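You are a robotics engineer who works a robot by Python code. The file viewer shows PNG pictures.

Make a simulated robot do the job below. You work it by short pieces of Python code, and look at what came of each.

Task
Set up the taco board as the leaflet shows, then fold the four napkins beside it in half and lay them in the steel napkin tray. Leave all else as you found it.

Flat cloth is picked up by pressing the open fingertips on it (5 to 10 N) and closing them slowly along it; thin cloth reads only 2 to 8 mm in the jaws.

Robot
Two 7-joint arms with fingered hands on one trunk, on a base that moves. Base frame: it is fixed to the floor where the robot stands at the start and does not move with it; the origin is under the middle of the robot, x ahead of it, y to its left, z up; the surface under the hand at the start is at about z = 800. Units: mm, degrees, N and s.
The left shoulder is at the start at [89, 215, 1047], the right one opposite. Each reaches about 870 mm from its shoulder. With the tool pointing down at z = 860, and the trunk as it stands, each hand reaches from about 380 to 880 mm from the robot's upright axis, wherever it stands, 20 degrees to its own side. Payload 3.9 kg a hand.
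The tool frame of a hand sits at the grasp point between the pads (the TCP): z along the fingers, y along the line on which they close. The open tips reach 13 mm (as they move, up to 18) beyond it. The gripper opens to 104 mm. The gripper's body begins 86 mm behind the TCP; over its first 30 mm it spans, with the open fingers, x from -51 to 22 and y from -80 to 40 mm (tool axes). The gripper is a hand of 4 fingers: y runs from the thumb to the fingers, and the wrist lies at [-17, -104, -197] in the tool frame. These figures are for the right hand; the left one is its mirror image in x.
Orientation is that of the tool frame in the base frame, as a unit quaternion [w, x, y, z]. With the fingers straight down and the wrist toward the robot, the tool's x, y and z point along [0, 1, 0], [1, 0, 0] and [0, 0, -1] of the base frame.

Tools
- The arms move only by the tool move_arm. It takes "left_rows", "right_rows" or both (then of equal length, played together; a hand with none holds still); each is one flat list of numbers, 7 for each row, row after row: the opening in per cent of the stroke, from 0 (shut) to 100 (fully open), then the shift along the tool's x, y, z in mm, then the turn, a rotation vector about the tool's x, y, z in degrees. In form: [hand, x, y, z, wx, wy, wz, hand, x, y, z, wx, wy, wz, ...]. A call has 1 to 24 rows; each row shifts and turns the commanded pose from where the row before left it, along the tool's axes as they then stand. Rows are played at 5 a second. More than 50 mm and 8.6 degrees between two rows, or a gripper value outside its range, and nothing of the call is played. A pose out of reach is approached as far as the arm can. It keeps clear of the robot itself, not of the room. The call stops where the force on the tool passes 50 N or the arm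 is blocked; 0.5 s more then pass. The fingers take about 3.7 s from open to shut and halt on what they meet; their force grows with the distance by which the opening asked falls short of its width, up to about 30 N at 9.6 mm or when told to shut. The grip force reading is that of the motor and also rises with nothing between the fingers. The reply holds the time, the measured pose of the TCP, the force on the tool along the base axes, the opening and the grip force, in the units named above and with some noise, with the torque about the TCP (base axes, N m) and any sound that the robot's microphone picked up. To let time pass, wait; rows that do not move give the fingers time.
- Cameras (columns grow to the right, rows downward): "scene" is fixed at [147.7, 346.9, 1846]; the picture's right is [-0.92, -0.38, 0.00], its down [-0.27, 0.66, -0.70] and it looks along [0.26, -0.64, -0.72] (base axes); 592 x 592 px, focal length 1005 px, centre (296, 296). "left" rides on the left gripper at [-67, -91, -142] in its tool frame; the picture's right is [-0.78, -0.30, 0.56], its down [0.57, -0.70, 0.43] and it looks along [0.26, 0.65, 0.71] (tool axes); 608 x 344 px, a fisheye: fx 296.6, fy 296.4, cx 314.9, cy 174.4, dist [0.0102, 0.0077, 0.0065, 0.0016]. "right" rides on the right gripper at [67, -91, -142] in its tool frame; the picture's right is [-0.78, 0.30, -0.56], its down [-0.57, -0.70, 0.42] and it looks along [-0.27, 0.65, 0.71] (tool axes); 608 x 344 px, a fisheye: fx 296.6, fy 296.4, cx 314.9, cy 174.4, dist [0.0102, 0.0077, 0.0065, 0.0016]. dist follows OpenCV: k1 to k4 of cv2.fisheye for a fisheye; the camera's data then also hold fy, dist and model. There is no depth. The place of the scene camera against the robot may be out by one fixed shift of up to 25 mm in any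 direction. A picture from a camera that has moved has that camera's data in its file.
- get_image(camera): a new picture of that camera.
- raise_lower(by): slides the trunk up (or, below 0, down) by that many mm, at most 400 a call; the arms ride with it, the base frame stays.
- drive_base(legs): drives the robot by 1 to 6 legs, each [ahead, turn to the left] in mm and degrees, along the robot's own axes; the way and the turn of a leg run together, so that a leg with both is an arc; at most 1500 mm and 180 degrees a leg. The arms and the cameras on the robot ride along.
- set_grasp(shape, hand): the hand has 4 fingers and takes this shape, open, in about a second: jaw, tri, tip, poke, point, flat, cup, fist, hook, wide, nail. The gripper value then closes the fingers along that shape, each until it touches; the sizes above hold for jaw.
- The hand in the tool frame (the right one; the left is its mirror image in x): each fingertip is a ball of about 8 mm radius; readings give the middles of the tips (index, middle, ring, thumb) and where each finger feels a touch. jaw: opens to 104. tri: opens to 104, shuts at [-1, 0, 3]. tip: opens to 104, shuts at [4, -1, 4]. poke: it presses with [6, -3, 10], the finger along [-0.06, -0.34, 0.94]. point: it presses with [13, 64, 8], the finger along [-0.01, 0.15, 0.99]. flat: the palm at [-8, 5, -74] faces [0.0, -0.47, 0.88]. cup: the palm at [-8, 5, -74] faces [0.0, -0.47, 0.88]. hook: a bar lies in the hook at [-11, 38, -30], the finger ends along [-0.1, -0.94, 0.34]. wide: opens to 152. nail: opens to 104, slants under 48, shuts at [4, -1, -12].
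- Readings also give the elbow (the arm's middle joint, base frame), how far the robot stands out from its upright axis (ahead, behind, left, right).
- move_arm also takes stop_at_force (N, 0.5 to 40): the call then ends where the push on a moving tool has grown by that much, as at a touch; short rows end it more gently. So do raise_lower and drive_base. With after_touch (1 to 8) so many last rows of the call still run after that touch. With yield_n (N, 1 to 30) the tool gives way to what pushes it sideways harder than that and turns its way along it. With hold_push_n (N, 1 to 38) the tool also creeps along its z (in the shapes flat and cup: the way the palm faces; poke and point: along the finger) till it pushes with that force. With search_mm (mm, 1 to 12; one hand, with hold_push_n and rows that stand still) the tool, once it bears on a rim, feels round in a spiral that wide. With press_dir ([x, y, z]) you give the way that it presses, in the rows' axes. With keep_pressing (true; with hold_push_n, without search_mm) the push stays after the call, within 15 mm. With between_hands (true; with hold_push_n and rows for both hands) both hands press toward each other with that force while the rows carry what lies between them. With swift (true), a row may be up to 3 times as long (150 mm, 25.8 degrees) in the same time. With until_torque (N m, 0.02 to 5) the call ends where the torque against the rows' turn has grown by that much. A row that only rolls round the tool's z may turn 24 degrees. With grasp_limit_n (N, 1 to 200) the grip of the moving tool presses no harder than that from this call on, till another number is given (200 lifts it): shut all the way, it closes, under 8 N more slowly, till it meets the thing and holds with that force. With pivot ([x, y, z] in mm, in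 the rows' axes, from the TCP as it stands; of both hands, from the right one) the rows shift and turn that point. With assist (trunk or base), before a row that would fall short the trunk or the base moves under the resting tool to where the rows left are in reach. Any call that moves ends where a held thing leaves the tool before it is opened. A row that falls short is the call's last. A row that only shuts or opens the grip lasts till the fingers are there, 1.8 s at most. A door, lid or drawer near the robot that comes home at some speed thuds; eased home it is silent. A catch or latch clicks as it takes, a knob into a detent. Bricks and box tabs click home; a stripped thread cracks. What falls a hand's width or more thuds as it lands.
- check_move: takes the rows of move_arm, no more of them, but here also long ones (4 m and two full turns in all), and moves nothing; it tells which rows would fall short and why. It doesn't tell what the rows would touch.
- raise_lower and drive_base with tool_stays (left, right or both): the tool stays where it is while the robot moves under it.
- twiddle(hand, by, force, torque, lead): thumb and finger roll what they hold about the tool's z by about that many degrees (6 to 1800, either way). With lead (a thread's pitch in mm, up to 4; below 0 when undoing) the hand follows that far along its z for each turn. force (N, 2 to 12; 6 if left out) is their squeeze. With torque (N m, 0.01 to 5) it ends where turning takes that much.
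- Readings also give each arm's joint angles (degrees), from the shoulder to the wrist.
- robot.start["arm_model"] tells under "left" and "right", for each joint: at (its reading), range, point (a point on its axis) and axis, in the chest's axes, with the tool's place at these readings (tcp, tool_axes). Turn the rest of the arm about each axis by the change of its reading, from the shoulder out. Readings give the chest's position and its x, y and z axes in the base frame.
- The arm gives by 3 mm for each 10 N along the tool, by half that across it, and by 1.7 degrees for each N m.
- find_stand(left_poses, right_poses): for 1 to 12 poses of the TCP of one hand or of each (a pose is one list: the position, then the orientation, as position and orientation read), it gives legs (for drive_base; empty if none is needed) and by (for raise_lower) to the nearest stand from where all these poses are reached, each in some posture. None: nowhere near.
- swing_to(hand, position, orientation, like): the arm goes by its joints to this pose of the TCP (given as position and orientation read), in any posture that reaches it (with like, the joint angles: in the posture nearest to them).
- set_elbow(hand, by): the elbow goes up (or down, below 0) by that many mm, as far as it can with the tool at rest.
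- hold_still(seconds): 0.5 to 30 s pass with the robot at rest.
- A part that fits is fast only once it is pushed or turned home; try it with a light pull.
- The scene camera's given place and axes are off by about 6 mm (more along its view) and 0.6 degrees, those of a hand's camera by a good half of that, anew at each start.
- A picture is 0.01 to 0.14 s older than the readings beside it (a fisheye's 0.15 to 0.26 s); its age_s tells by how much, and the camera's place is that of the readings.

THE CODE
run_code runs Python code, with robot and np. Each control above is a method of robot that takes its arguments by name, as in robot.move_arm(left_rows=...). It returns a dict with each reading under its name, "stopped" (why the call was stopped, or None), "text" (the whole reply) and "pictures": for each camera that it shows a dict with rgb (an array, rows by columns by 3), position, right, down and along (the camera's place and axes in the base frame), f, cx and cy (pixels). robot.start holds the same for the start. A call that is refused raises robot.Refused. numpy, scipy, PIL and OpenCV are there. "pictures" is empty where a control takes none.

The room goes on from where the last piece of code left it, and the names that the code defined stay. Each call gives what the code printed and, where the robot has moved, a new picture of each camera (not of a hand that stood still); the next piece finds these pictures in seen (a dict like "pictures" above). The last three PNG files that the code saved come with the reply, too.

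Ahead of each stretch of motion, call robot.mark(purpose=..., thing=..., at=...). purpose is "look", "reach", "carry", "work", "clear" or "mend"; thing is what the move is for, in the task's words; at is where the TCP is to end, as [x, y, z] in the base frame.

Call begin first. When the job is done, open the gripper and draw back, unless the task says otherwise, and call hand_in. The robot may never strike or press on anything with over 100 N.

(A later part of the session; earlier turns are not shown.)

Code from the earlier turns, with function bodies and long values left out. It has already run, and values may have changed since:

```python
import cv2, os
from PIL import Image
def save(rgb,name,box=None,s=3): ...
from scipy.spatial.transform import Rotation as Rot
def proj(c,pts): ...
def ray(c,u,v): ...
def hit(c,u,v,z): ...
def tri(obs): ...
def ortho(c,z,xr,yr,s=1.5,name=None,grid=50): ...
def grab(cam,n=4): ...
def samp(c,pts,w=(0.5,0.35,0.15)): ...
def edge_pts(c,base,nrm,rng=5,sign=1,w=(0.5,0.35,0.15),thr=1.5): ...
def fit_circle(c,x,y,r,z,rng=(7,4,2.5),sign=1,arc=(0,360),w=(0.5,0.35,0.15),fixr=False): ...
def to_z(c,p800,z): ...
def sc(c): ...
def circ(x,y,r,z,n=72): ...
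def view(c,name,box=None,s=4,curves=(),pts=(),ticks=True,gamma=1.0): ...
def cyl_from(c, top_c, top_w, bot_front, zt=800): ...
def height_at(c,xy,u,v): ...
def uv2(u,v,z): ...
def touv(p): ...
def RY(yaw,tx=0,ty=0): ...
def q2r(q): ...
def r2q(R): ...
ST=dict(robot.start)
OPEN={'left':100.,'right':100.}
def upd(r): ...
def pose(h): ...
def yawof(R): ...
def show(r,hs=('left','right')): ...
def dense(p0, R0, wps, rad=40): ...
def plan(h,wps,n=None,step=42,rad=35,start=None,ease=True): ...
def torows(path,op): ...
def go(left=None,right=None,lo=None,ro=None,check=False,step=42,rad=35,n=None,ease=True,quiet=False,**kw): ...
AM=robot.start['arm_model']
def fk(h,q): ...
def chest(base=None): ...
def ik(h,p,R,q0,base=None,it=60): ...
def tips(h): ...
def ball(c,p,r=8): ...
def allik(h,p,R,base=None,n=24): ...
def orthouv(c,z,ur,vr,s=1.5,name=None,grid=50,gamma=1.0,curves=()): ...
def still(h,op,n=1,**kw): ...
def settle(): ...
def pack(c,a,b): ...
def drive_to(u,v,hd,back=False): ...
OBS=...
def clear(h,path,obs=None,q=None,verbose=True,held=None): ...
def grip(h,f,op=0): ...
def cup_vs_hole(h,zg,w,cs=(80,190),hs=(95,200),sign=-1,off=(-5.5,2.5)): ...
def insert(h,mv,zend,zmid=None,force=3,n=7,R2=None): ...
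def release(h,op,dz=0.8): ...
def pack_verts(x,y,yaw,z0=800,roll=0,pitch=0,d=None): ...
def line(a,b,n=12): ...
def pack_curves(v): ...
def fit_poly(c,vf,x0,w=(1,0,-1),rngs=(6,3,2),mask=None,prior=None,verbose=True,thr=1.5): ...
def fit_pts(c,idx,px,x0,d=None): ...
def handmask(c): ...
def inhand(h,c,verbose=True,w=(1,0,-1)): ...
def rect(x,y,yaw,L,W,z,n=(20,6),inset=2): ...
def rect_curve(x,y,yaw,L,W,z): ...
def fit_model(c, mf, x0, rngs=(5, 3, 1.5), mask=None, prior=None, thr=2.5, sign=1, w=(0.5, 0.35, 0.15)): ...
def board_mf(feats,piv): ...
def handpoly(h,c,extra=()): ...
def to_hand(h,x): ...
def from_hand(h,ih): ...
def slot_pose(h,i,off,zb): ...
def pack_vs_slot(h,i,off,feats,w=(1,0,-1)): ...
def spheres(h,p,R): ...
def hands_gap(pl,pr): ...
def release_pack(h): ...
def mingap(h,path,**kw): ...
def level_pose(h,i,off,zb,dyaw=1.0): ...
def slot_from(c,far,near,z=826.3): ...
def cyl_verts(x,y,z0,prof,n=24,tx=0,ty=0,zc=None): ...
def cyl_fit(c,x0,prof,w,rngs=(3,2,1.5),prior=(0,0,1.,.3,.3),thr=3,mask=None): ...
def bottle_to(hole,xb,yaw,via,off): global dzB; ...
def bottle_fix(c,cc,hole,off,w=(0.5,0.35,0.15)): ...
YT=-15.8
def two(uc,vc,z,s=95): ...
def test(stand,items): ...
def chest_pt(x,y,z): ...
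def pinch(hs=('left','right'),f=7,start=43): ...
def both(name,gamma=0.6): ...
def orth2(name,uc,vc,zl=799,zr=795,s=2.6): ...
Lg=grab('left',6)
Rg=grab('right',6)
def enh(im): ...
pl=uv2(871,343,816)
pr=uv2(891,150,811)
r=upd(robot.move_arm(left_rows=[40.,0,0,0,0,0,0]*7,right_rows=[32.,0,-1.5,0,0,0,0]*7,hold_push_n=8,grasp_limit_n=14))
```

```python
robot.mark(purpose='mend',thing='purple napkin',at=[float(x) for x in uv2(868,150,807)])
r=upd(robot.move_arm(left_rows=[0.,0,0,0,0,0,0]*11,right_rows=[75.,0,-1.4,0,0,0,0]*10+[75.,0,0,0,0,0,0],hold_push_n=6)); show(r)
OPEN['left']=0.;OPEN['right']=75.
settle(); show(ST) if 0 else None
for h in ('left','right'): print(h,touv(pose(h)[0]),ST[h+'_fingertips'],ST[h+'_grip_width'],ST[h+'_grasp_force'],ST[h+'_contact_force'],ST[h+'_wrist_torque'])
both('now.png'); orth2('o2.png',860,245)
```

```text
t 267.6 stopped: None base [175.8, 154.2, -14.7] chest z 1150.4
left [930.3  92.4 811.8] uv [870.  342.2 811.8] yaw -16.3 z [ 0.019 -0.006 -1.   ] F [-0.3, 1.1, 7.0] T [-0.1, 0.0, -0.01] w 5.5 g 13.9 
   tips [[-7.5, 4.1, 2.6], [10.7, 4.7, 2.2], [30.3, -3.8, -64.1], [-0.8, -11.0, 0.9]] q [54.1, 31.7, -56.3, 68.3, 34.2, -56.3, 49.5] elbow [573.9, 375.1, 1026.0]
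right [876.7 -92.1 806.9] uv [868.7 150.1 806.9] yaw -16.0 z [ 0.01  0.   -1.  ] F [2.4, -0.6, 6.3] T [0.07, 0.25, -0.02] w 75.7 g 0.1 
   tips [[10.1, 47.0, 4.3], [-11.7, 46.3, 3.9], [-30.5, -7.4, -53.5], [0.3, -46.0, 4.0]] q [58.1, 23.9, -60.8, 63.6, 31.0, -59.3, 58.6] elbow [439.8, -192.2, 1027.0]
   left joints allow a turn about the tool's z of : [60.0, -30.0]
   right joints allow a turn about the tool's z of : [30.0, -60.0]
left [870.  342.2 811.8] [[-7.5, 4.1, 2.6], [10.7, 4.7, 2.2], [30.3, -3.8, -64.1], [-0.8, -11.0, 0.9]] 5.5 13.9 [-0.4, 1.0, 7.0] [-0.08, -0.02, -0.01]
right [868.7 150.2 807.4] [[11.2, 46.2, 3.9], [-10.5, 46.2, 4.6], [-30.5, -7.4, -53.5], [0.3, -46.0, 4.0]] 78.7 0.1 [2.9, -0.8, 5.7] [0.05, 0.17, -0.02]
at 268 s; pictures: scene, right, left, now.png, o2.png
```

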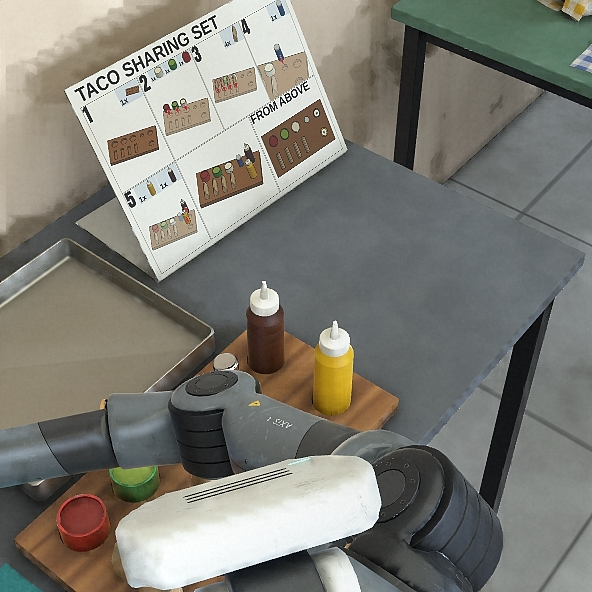

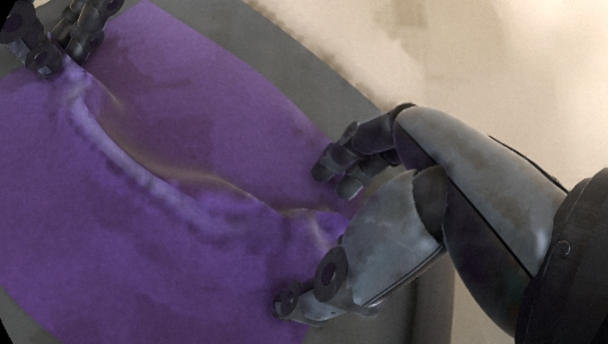

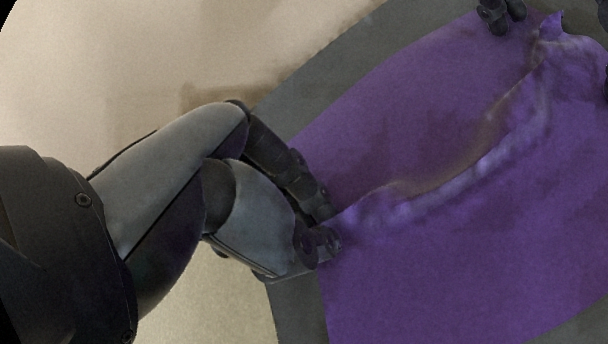

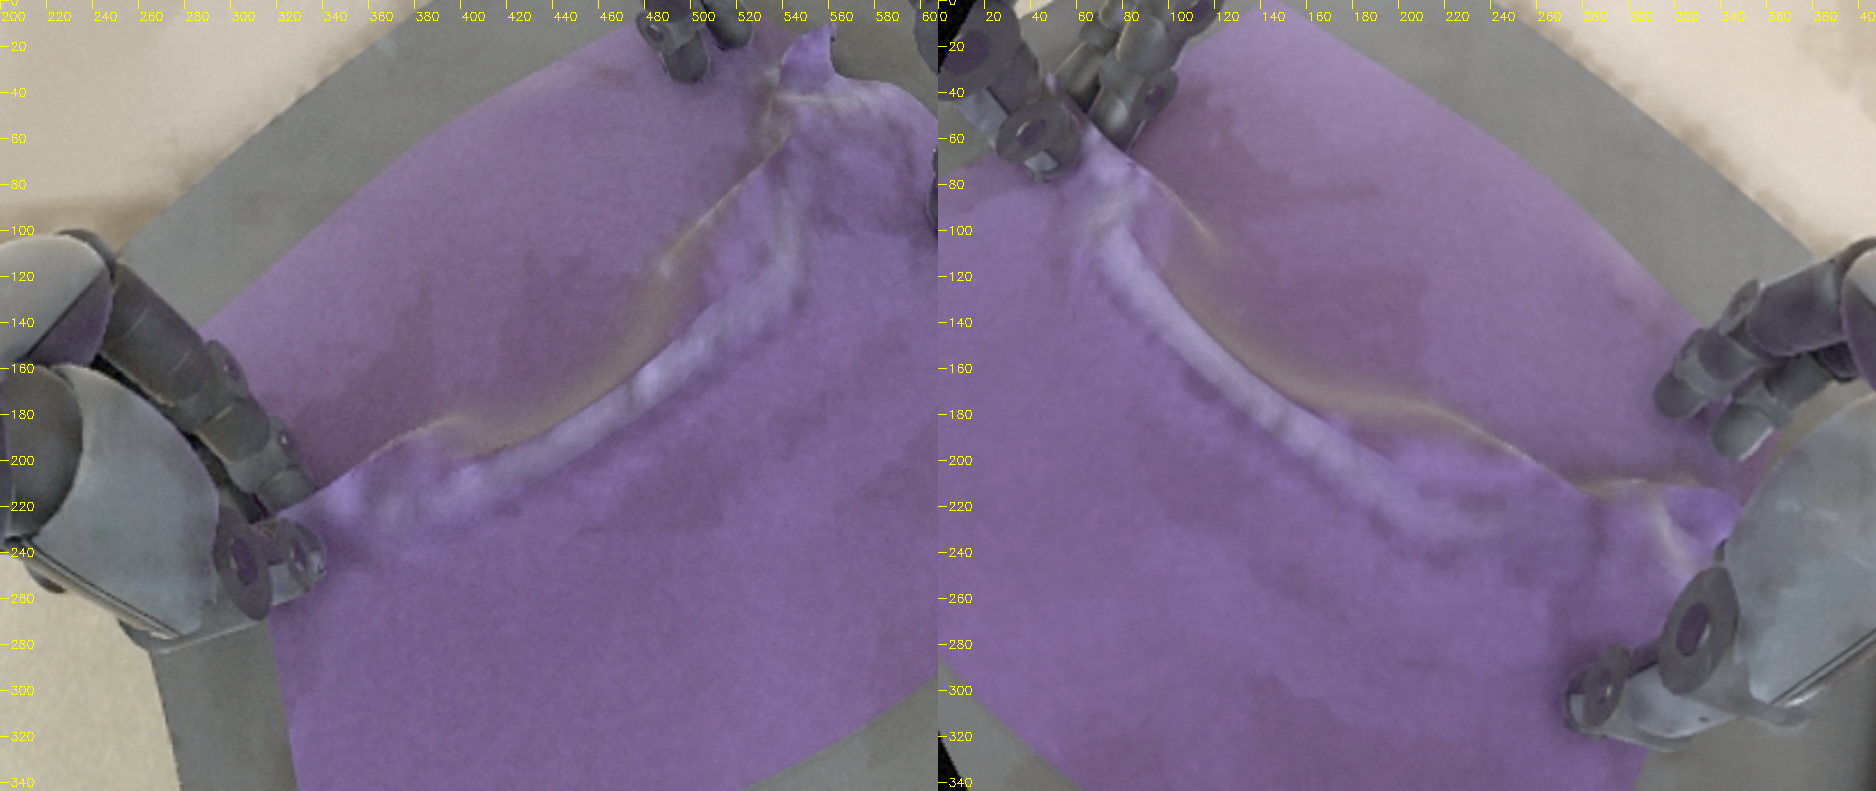

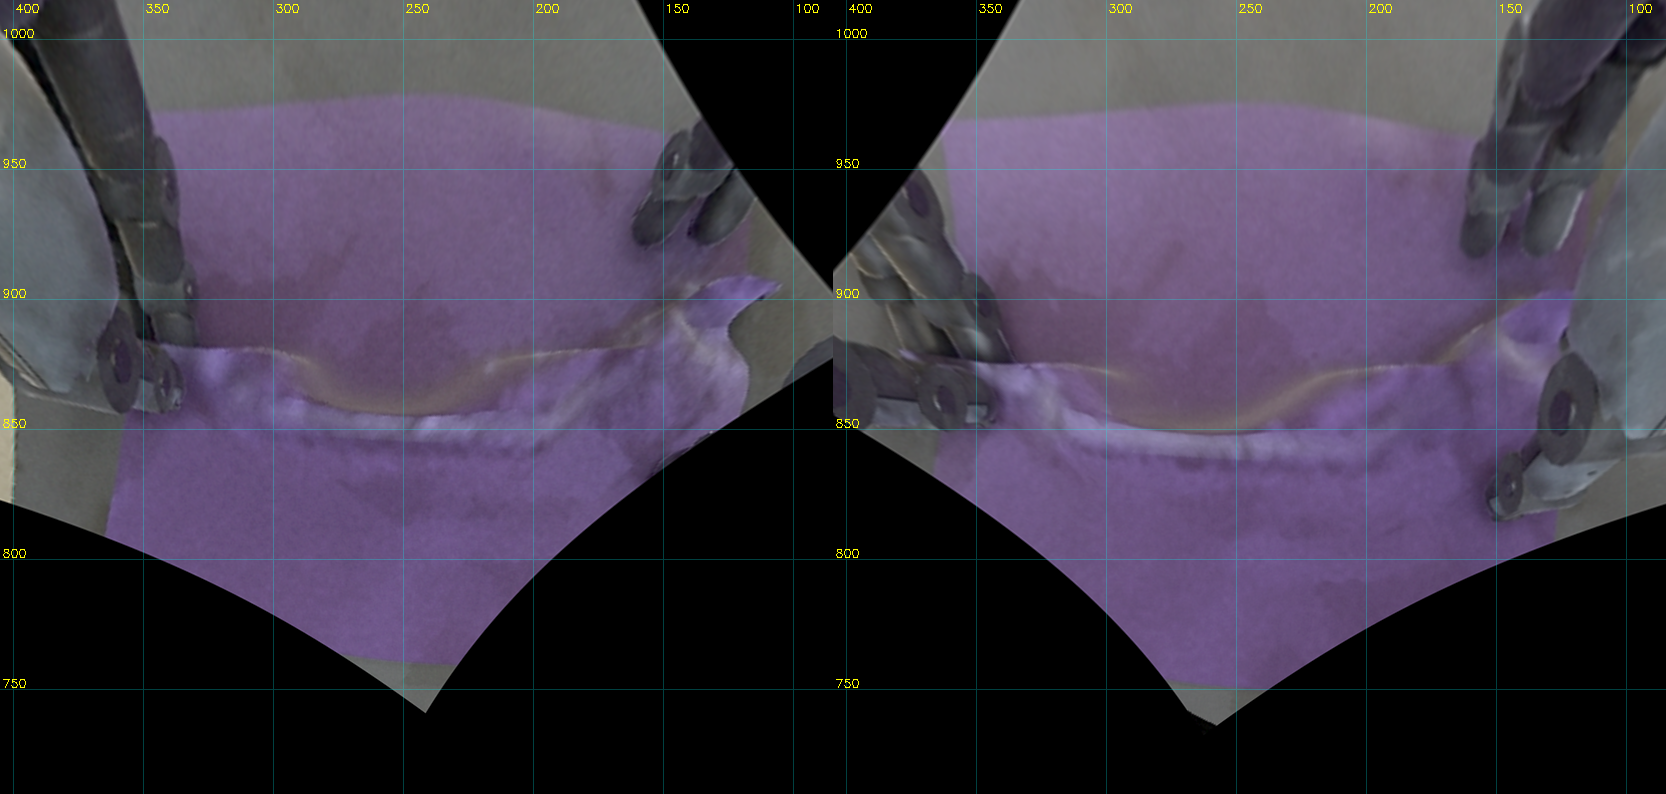

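```python
robot.mark(purpose='work',thing='purple napkin',at=[float(x) for x in uv2(862,150,807)])
r=upd(robot.move_arm(right_rows=[75.,0,0,0,0.8,0,0]+[0.,0,-0.8,0,0,0,0]*8+[0.,0,0,0,0,0,0]*5,hold_push_n=8)); show(r)
OPEN['right']=0.
settle()
def rd(hs=('left','right')):
    for h in hs: print(h,touv(pose(h)[0]),ST[h+'_fingertips'],'w',ST[h+'_grip_width'],'g',ST[h+'_grasp_force'],'F',ST[h+'_contact_force'],'T',ST[h+'_wrist_torque'])
rd()
both('now.png'); orth2('o2.png',860,245)
```

```text
t 273.2 stopped: None base [175.7, 154.2, -14.7] chest z 1150.4
left [930.4  92.1 812.9] uv [870.2 341.9 812.9] yaw -16.3 z [ 0.019 -0.006 -1.   ] F [0.5, 0.1, 7.7] T [-0.08, 0.0, -0.01] w 0.0 g 14.1 
   tips [[-7.2, 4.1, 4.0], [10.7, 4.4, 2.5], [30.3, -3.8, -64.1], [0.3, -11.5, 2.7]] q [54.2, 31.7, -56.2, 68.2, 34.3, -56.3, 49.4] elbow [574.0, 374.0, 1026.2]
right [872.1 -90.  807.6] uv [863.7 150.9 807.6] yaw -16.0 z [ 0.012  0.004 -1.   ] F [2.9, -0.1, 9.3] T [-0.04, -0.2, -0.04] w 5.6 g 14.0 
   tips [[7.0, 7.5, 4.2], [-10.6, 13.4, 1.8], [-29.8, -4.4, -65.0], [-0.2, -6.4, 1.0]] q [57.3, 24.5, -60.4, 65.3, 30.5, -59.9, 59.0] elbow [437.0, -195.1, 1025.1]
   left_mean force : [0.14, 0.46, 8.05]
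   right_mean force : [4.43, -0.87, 9.45]
   right joints allow a turn about the tool's z of : [30.0, -60.0]
left [870.2 341.9 812.9] [[-7.2, 4.1, 4.0], [10.7, 4.4, 2.5], [30.3, -3.8, -64.1], [0.3, -11.5, 2.7]] w 0.0 g 14.2 F [0.1, 0.4, 7.8] T [-0.09, -0.03, -0.01]
right [863.7 150.9 807.6] [[7.0, 7.5, 4.2], [-10.9, 12.3, 2.4], [-29.8, -4.4, -65.0], [-0.2, -6.4, 1.0]] w 5.2 g 14.0 F [3.4, -0.2, 9.3] T [-0.05, -0.2, -0.02]
at 274 s; pictures: scene, right, left, now.png, o2.png
```

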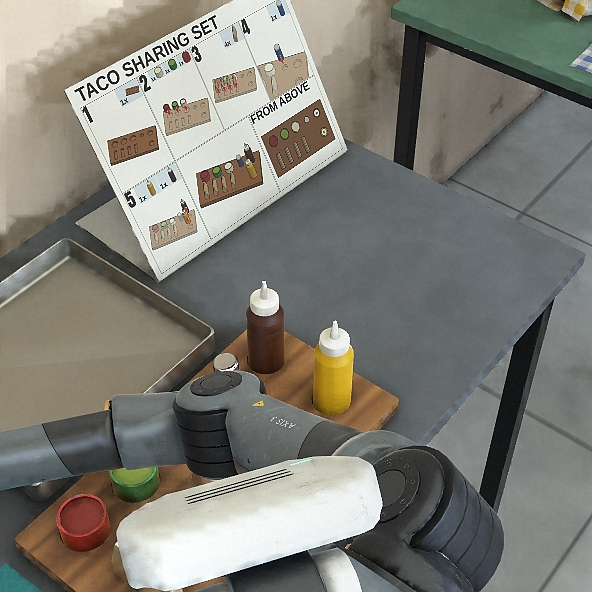

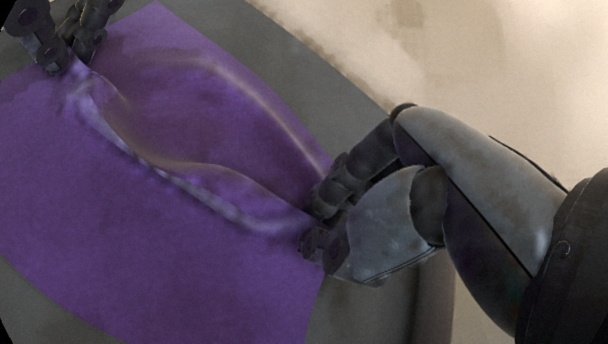

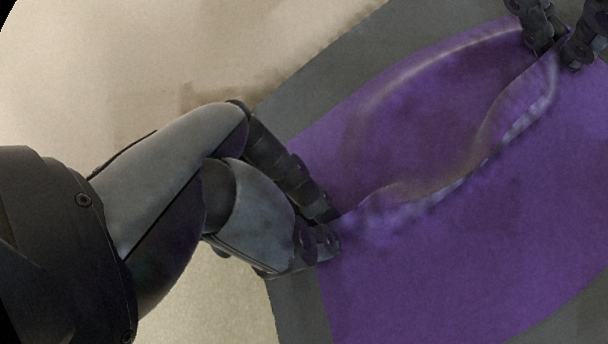

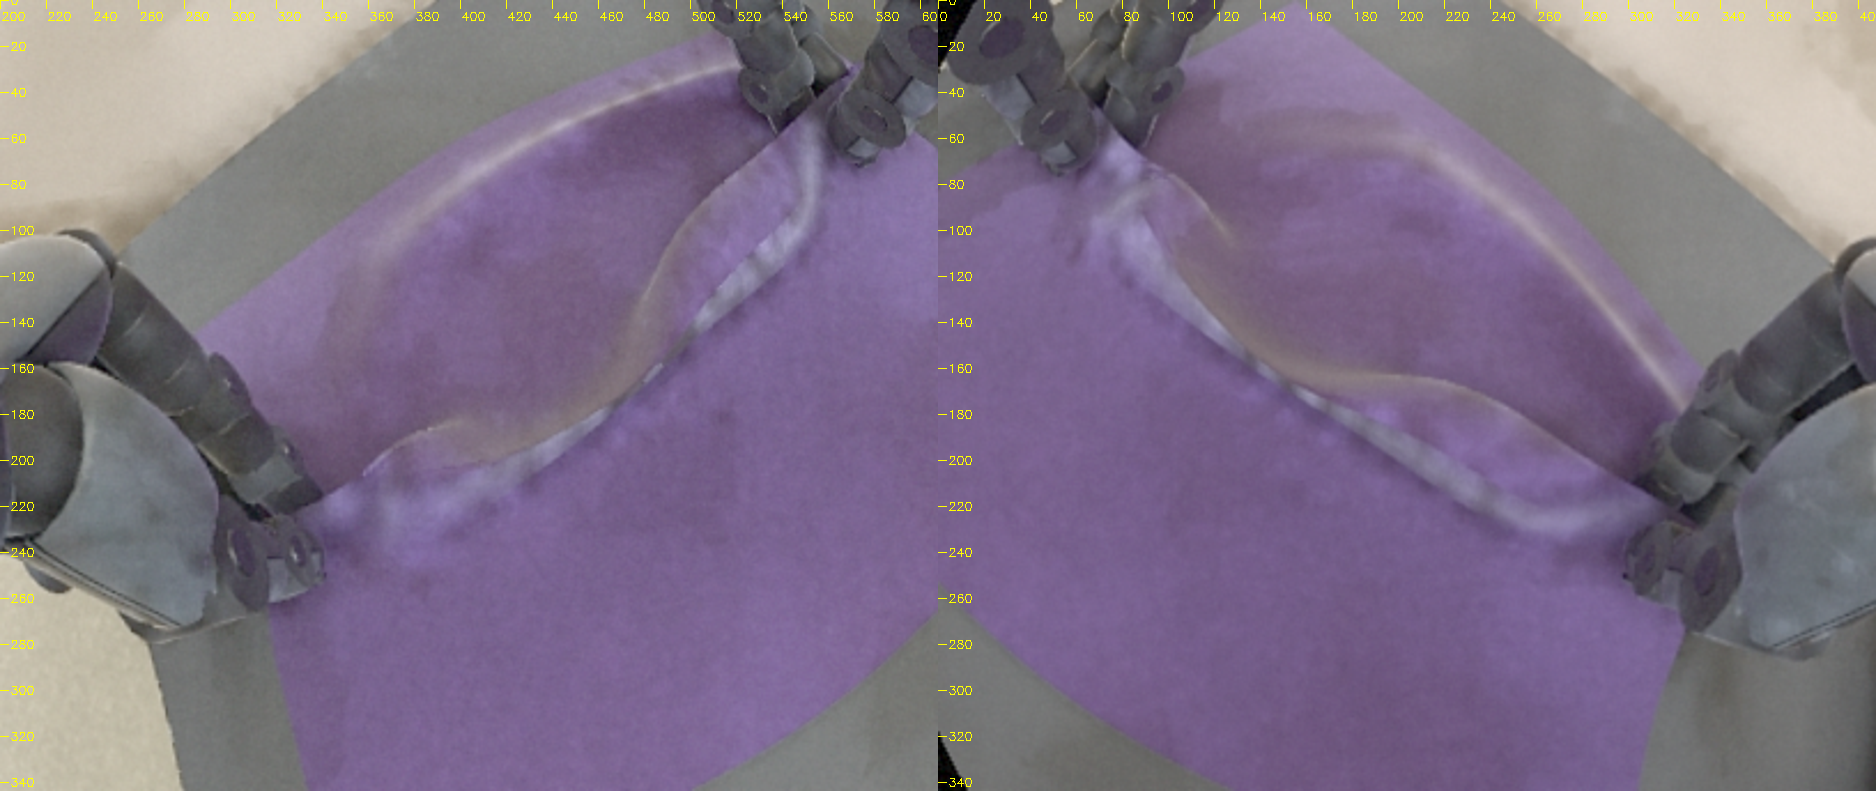

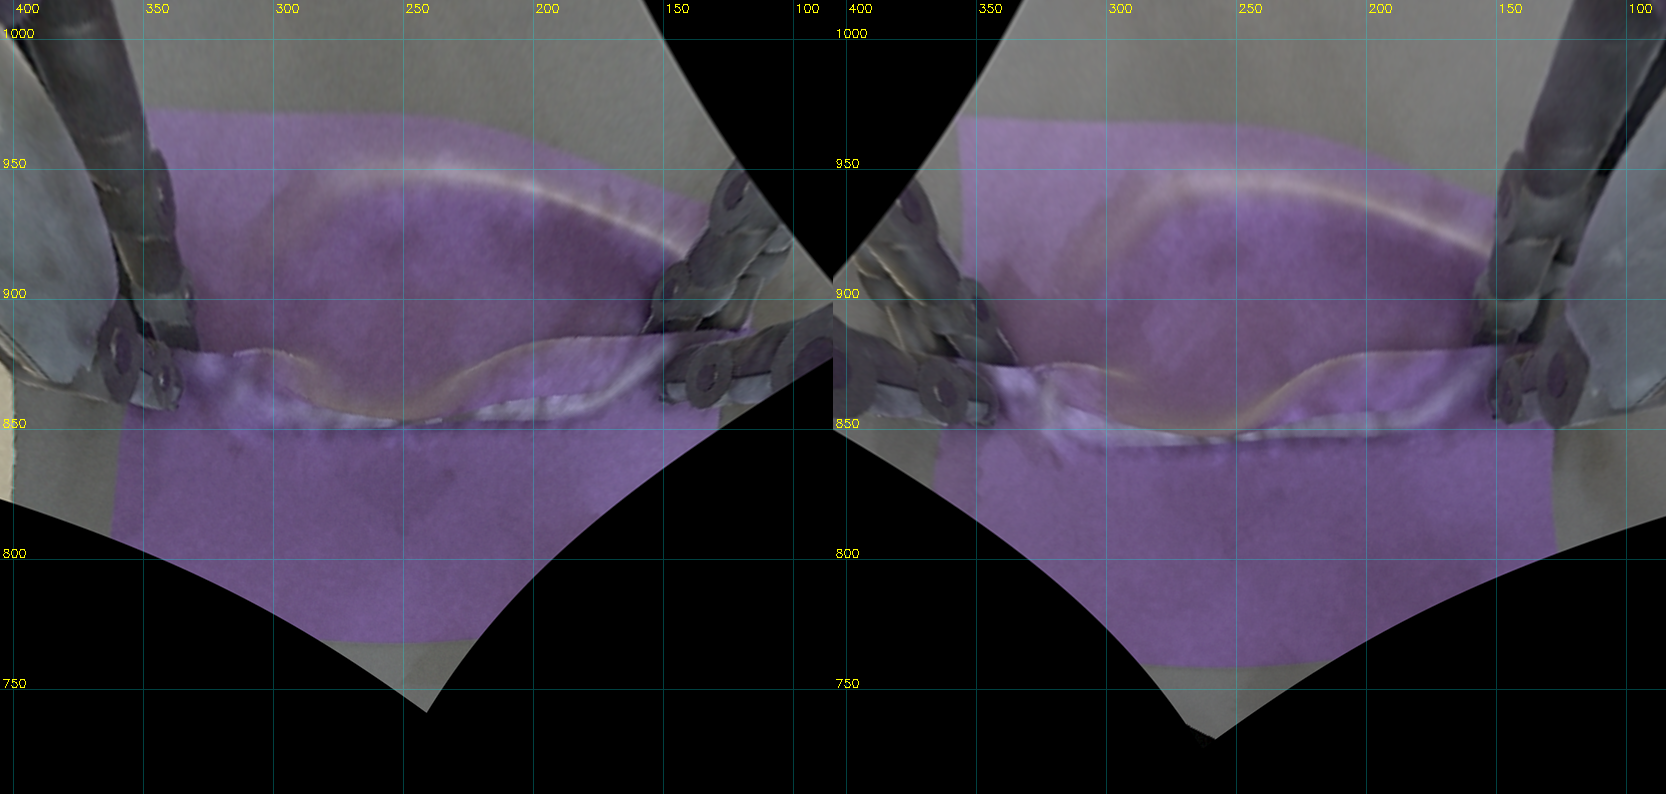

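```python
pl=uv2(870,345,900); pr=uv2(863,149,895)
robot.mark(purpose='carry',thing='purple napkin',at=[float(x) for x in pr])
r=go(left=[(pl,RY(YT))],right=[(pr,RY(YT))],lo=0,ro=0,n=7)
settle(); rd()
both('now.png'); orth2('o2.png',860,245)
```

```text
t 275.6 stopped: None base [175.7, 154.2, -14.7] chest z 1150.2
left [932.1  94.9 894.5] uv [871.  345.1 894.5] yaw -15.7 z [-0.005  0.004 -1.   ] F [-0.3, 0.2, -0.3] T [-0.04, -0.05, 0.0] w 0.0 g 14.1 
   tips [[-6.8, 3.8, 5.3], [10.7, 4.4, 2.5], [30.3, -3.8, -64.1], [0.3, -11.5, 2.7]] q [58.8, 35.2, -51.4, 74.6, 39.7, -67.1, 46.7] elbow [587.0, 382.0, 1055.1]
right [870.7 -91.1 888.2] uv [862.6 149.4 888.2] yaw -15.8 z [-0.008  0.001 -1.   ] F [-0.2, 0.1, -0.3] T [-0.01, -0.06, 0.0] w 4.5 g 14.3 
   tips [[7.0, 7.5, 4.2], [-11.4, 10.0, 2.2], [-29.8, -4.4, -65.0], [-0.2, -6.4, 1.0]] q [61.3, 28.1, -55.1, 73.1, 35.2, -70.5, 55.6] elbow [442.9, -209.0, 1052.1]
   left joints allow a turn about the tool's z of : [70.0, -30.0]
   right joints allow a turn about the tool's z of : [30.0, -70.0]
left [871.2 345.  894.2] [[-6.8, 3.8, 5.3], [10.7, 4.4, 2.5], [30.3, -3.8, -64.1], [0.3, -11.5, 2.7]] w 0.0 g 13.7 F [-0.3, 0.1, -0.1] T [-0.02, -0.03, 0.0]
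right [862.7 149.4 887.9] [[7.0, 7.5, 4.2], [-11.4, 10.0, 2.2], [-29.8, -4.4, -65.0], [-0.2, -6.4, 1.0]] w 4.5 g 14.0 F [-0.5, 0.3, -0.2] T [-0.02, -0.08, -0.02]
at 276 s; pictures: scene, right, left, now.png, o2.png
```

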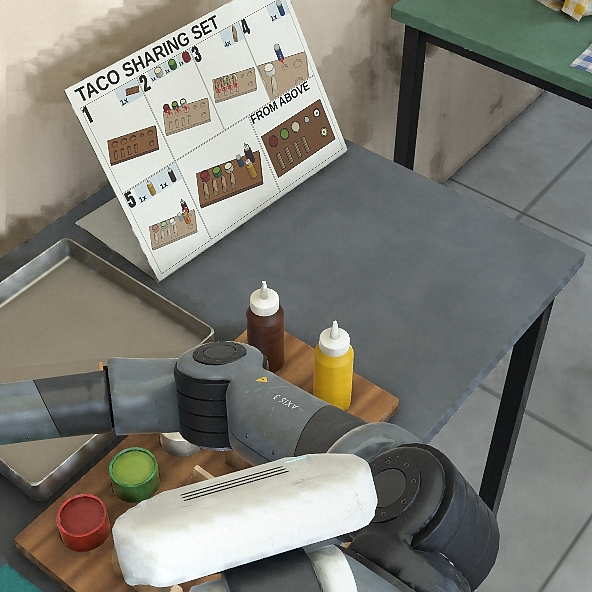

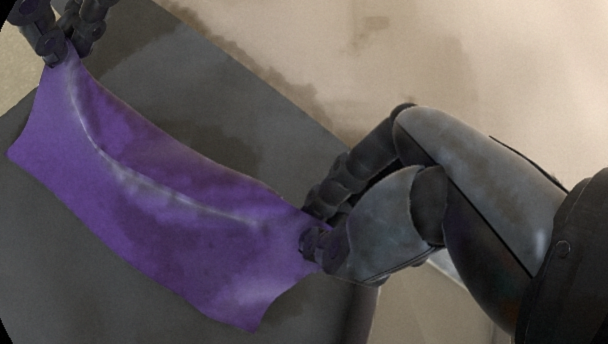

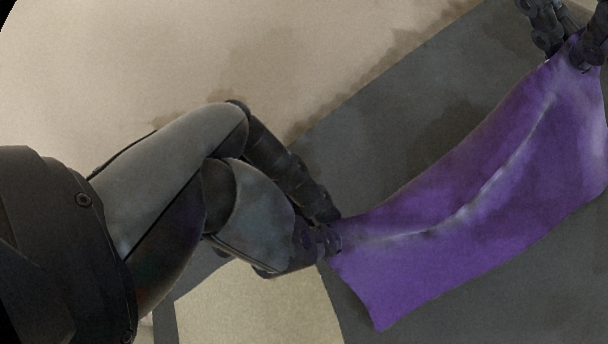

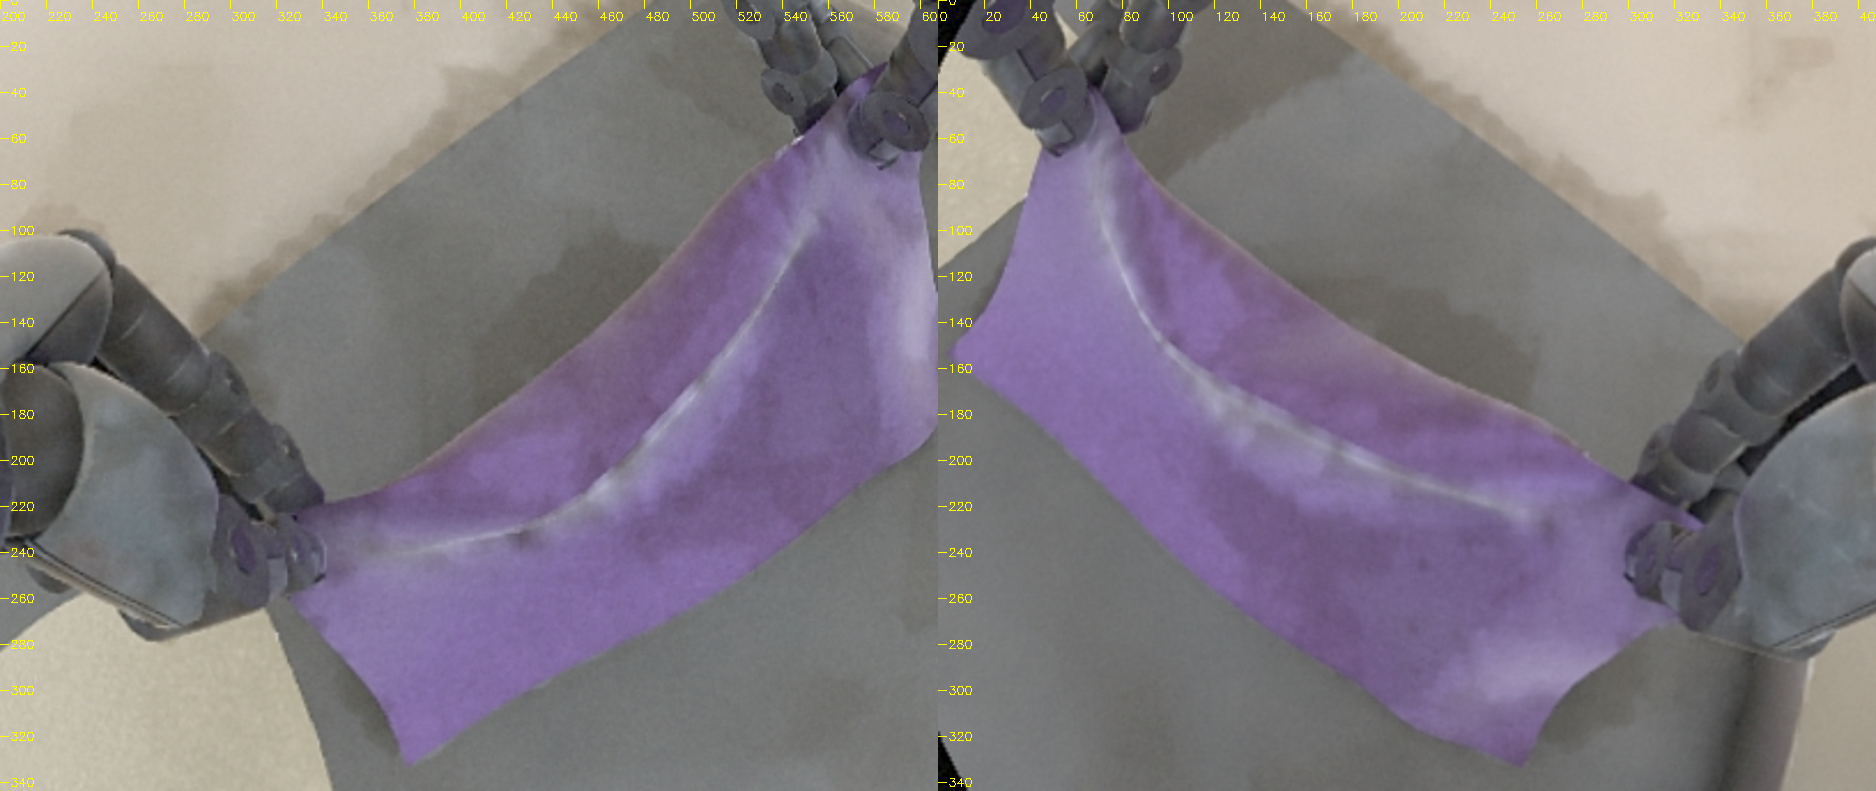

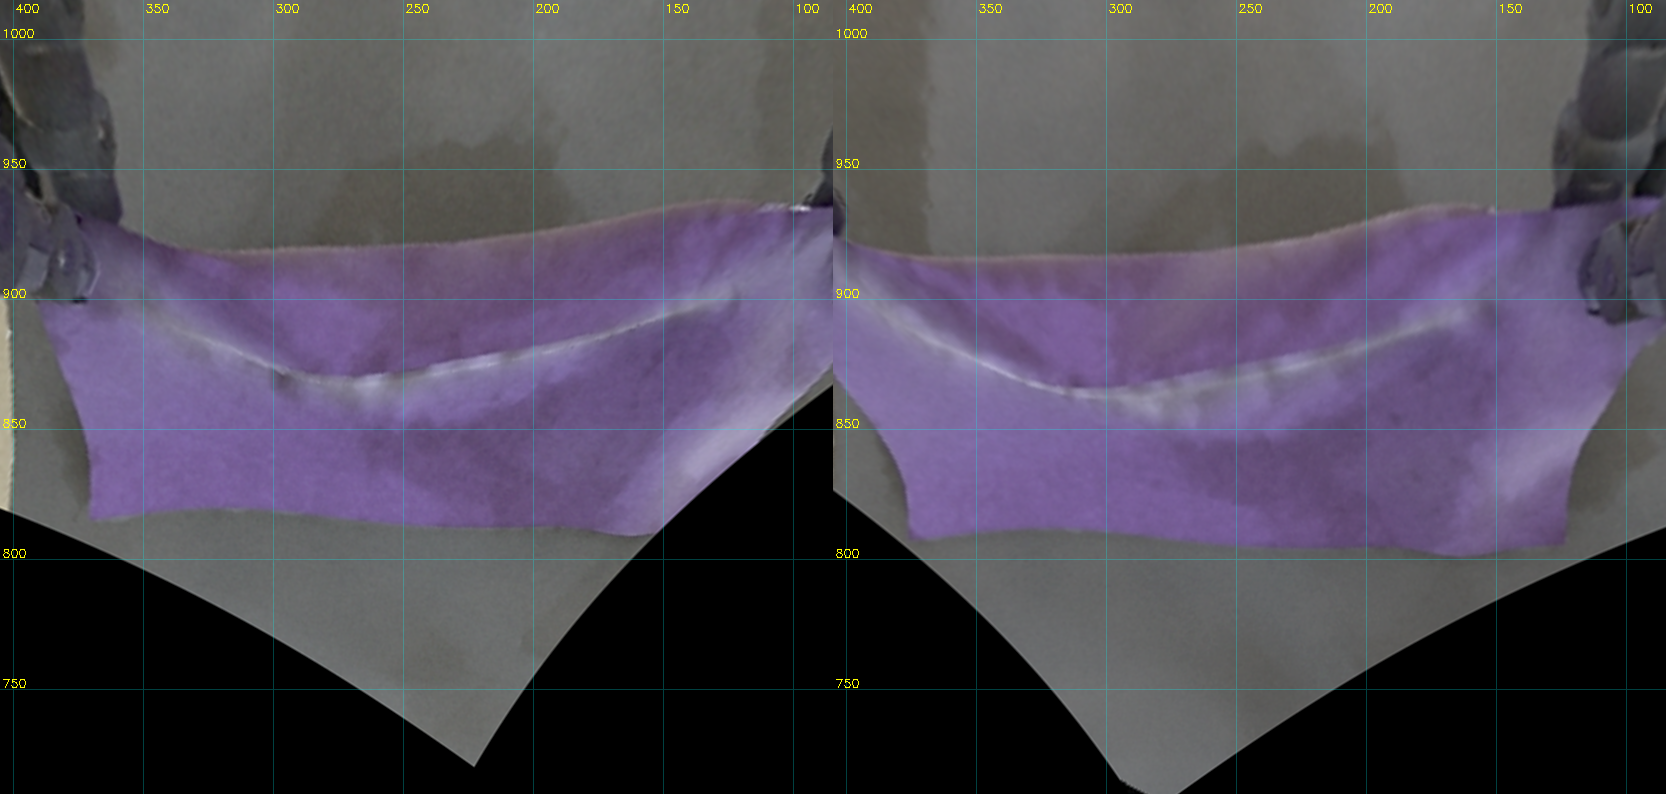

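```python
print(OBS); print(AM['left']['range'])
def chk(stand,items,s=98,tx=0):
    u,v,hd,cz=stand; b=uv2(u,v,0); base=(b[0],b[1],hd+YT,cz)
    q0={h:ST[h+'_joint angles'] for h in ('left','right')}
    for uc,vc,z in items:
        o='%s:'%((uc,vc,z),)
        for h,p_ in zip(('left','right'),two(uc,vc,z,s)):
            q,e,pts,m=ik(h,p_,RY(YT,tx),q0[h],base); q0[h]=q; o+=' %s m%d q=%s%s'%(h[0],m,q.round().astype(int),'!%d'%e if e>1 else '')
            if h=='right':
                el,wr=pts[3],pts[5]; g=[]
                for bt in (uv2(610,-288,975),uv2(501,-288,975)):
                    t=np.linspace(0,1,30)[:,None]; seg=np.vstack([el+(wr-el)*t,pts[1]+(el-pts[1])*t]); g.append(np.linalg.norm(seg-bt,axis=1).min())
                o+=' el%s wr%s d%s'%(touv(el).round(0),touv(wr).round(0),np.round(g))
        print(o)
for hd in (-14,-18,-22):
    print(hd); chk((127,196,hd,1150),[(735,-112,985),(738,-112,935),(815,-112,870),(850,-112,816),(890,-112,816)])
```

```text
{'shaker': (524, -365, 894, 17), 'brown': (503, -439, 975, 8), 'browncap': (503, -439, 945, 20), 'brownsh': (503, -439, 919, 25), 'pack4': (437, -271, 876, 12), 'pack4b': (410, -264, 876, 12), 'yellow': (398, -410, 975, 8), 'yellowcap': (398, -410, 945, 20)}
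[[-66.0, 170.0], [-23.0, 147.0], [-147.0, 147.0], [2.0, 144.0], [-164.0, 164.0], [-115.0, 115.0], [-172.0, 172.0]]
-14
(735, -112, 985): l m23 q=[ 81  26 -69  88  47 -92  89] r m46 q=[ 53  61 -41  95  62 -68  27] el[ 293. -290. 1102.] wr[ 630. -227. 1182.] d[202. 174.]
(738, -112, 935): l m31 q=[ 83  28 -80  87  50 -83  95] r m50 q=[ 50  59 -44  94  59 -62  28] el[ 290. -288. 1087.] wr[ 634. -227. 1132.] d[161. 142.]
(815, -112, 870): l m41 q=[ 80  18 -83  63  48 -69  86] r m61 q=[ 58  43 -51  66  58 -54  19] el[ 358. -230. 1069.] wr[ 710. -227. 1066.] d[110. 111.]
(850, -112, 816): l m28 q=[ 77   6 -84  38  49 -59  78] r m37 q=[ 64  29 -54  40  63 -45   7] el[ 403. -167. 1067.] wr[ 746. -227. 1012.] d[101. 125.]
(890, -112, 816): l m7 q=[  82   -8 -116   10   91  -46   64]!20 r m8 q=[ 75  16 -75  11  95 -38  -9]!33 el[ 437.  -92. 1091.] wr[ 754. -216.  999.] d[130. 178.]
-18
(735, -112, 985): l m22 q=[ 80  33 -70  93  48 -92  92] r m46 q=[ 58  54 -44  91  61 -68  26] el[ 292. -282. 1100.] wr[ 630. -227. 1182.] d[202. 174.]
(738, -112, 935): l m31 q=[ 83  34 -81  92  51 -84  98] r m52 q=[ 55  53 -48  90  59 -63  26] el[ 289. -280. 1085.] wr[ 634. -227. 1132.] d[161. 142.]
(815, -112, 870): l m44 q=[ 78  26 -84  70  48 -71  89] r m57 q=[ 63  36 -54  59  60 -53  16] el[ 359. -215. 1074.] wr[ 710. -227. 1066.] d[114. 118.]
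(850, -112, 816): l m39 q=[ 74  16 -83  50  46 -62  82] r m18 q=[ 76  18 -76  21  90 -39  -3]!2 el[ 415. -123. 1096.] wr[ 742. -225. 1012.] d[117. 157.]
(890, -112, 816): l m18 q=[  84    1 -114   21   86  -47   71]!2 r m31 q=[ 74  24 -83  33  86 -32  11]!41 el[ 404. -150. 1093.] wr[ 738. -210.  998.] d[113. 144.]
-22
(735, -112, 985): l m22 q=[ 79  40 -70  98  49 -93  94] r m46 q=[ 62  48 -47  86  61 -68  24] el[ 291. -273. 1100.] wr[ 630. -227. 1182.] d[203. 175.]
(738, -112, 935): l m31 q=[ 82  41 -82  97  51 -84 100] r m52 q=[ 59  47 -50  85  59 -63  25] el[ 287. -270. 1084.] wr[ 634. -227. 1132.] d[162. 143.]
(815, -112, 870): l m43 q=[ 77  33 -84  76  48 -72  92] r m48 q=[ 68  28 -56  50  62 -52  12] el[ 360. -195. 1081.] wr[ 710. -227. 1066.] d[119. 128.]
(850, -112, 816): l m48 q=[ 72  25 -83  59  45 -64  86] r m22 q=[ 76  16 -80  24  90 -37   1]!22 el[ 395. -130. 1093.] wr[ 724. -220. 1003.] d[109. 147.]
(890, -112, 816): l m37 q=[ 74  16 -81  39  48 -58  76] r m22 q=[ 75  14 -83  24  90 -34   4]!66 el[ 395. -124. 1085.] wr[ 723. -208.  985.] d[111. 148.]
at 276 s; pictures: none, as the robot has not moved
```

```python
def preturn(p,R,dth):
    x,y,h=ST['robot x, y, heading']; b=np.array([x,y,0.]); Q=Rot.from_euler('z',-dth,degrees=True)
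    return b+Q.apply(np.array(p)-b),Q*R
dth=-14.0
TL,TR=uv2(739,-15.5,988),uv2(732,-212.5,982)
(a,Ra),(b,Rb)=preturn(TL,RY(YT),dth),preturn(TR,RY(YT),dth)
print(touv(a),touv(b))
wl=[(uv2(866,340,975),RY(YT)),(a,Ra)]; wr=[(uv2(858,143,969),RY(YT)),(b,Rb)]
n=11
Pl,Pr=plan('left',wl,n=n),plan('right',wr,n=n)
print([round(np.linalg.norm(x[0]-y[0])) for x,y in zip(Pl,Pr)],hands_gap(Pl,Pr)); clear('left',Pl); clear('right',Pr)
```

```text
[772.  138.8 988. ] [812.9 -54.  982. ]
[196, 196, 197, 194, 192, 192, 193, 194, 195, 196, 197, 197] (14, 4, 'cam', 'cam')
margin 28 err 0.0 q [ 89.  27. -78.  87.  55. -85.  93.] {}
margin 39 err 0.0 q [ 56.  68. -48.  98.  67. -63.  30.] {}
at 276 s; pictures: none, as the robot has not moved
```

```python
def plan2(wps,n=None,step=40,rad=35,ease=True,spread=0.):
    # wps: (centre position, yaw) of the pair; the hands keep their places about the centre
    (pl,Rl),(pr,Rr)=pose('left'),pose('right'); c=(pl+pr)/2; R0=RY((yawof(Rl)+yawof(Rr))/2)
    P=plan('right',[(w[0],RY(*w[1:])) for w in wps],n=n,step=step,rad=rad,start=(c,R0),ease=ease); N=len(P)-1
    out={'left':[],'right':[]}
    for i,(p,R) in enumerate(P):
        Q=Rot.from_euler('z',yawof(R)-yawof(R0),degrees=True); t=i/N
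        for h,ph,Rh in (('left',pl,Rl),('right',pr,Rr)):
            d=ph-c; d=d*(1+t*spread/2/np.linalg.norm(d))
            e=Rot.from_rotvec((R0.inv()*Rh).as_rotvec()*max(0,1-2*t))
            out[h].append((p+Q.apply(d),R*e))
    return out
def go2(wps,op=None,n=None,step=40,rad=35,ease=True,spread=0.,quiet=False,**kw):
    P=plan2(wps,n,step,rad,ease,spread); O={h:OPEN[h] if op is None else op for h in P}
    r=upd(robot.move_arm(**{h+'_rows':torows(P[h],O[h]) for h in P},**kw))
    for h in P: OPEN[h]=float(np.ravel(O[h])[-1])
    if not quiet: show(r)
    return r
cc,_=preturn(uv2(735.5,-114,985),RY(YT),dth)
robot.mark(purpose='carry',thing='purple napkin',at=[float(x) for x in TR])
r=go2([(uv2(862,242,975),YT),(cc,YT-dth)],spread=1.5,step=34)
if not r['stopped']:
    r=upd(robot.drive_base(legs=[[0,dth]])); show(r)
settle(); rd()
both('now.png'); 
Lg,Rg=grab('left',3),grab('right',3)
Image.fromarray(np.hstack([orthouv(Lg,801,(640,1040),(-320,90),2,gamma=.7),orthouv(Rg,797,(640,1040),(-320,90),2,gamma=.7)])).save('o2.png')
```

```text
t 278.8 stopped: None base [175.7, 154.2, -14.7] chest z 1150.6
left [780.7 -76.1 988.5] uv [771.9 139.3 988.5] yaw -2.1 z [-0.001 -0.001 -1.   ] F [-0.1, 0.5, 0.1] T [-0.08, 0.0, -0.04] w 0.0 g 13.5 
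   tips [[-7.2, 3.5, 4.0], [10.7, 4.4, 2.5], [30.3, -3.8, -64.1], [0.3, -11.5, 2.7]] q [72.1, 16.7, -56.9, 82.9, 33.3, -97.3, 79.4] elbow [588.8, 268.9, 1085.8]
right [ 766.1 -273.1  983. ] uv [811.5 -54.2 983. ] yaw -1.9 z [-0.004 -0.004 -1.   ] F [-0.5, 0.7, -0.3] T [-0.06, -0.08, -0.05] w 4.5 g 14.4 
   tips [[7.0, 7.5, 4.2], [-11.4, 10.0, 2.2], [-29.8, -4.4, -65.0], [-0.2, -6.4, 1.0]] q [48.5, 61.0, -35.5, 97.3, 60.7, -70.2, 26.2] elbow [324.9, -336.0, 1089.9]
   left joints allow a turn about the tool's z of : [120.0, -40.0]
   right joints allow a turn about the tool's z of : [30.0, -80.0]
t 280.7 stopped: None base [176.9, 153.3, -28.4] chest z 1150.8
left [ 707.7 -213.7  989. ] uv [739.1 -12.9 989. ] yaw -16.1 z [-0.    -0.003 -1.   ] F [0.0, 0.0, 0.2] T [0.0, 0.03, 0.0] w 0.0 g 14.0 
   tips [[-7.2, 3.5, 4.0], [10.7, 4.4, 2.5], [30.3, -3.8, -64.1], [0.3, -11.5, 2.7]] q [72.0, 16.8, -56.8, 83.0, 33.3, -97.3, 79.3] elbow [605.0, 168.0, 1086.0]
right [ 646.5 -401.7  982.3] uv [ 731.4 -210.5  982.3] yaw -15.7 z [-0.004 -0.001 -1.   ] F [-0.4, 0.4, -0.7] T [-0.04, -0.1, -0.03] w 4.5 g 14.0 
   tips [[7.0, 7.5, 4.2], [-11.4, 10.0, 2.2], [-29.8, -4.4, -65.0], [-0.2, -6.4, 1.0]] q [48.5, 60.9, -35.6, 97.2, 60.6, -70.2, 26.2] elbow [204.1, -357.0, 1090.0]
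left [739.2 -13.1 988.8] [[-7.2, 3.5, 4.0], [10.7, 4.4, 2.5], [30.3, -3.8, -64.1], [0.3, -11.5, 2.7]] w 0.0 g 14.4 F [0.0, -0.1, 0.0] T [0.01, 0.02, 0.02]
right [ 731.3 -210.7  982.3] [[7.0, 7.5, 4.2], [-11.4, 10.0, 2.2], [-29.8, -4.4, -65.0], [-0.2, -6.4, 1.0]] w 4.5 g 14.2 F [-0.3, 0.5, -0.7] T [-0.05, -0.09, -0.04]
at 282 s; pictures: scene, right, left, now.png, o2.png
```

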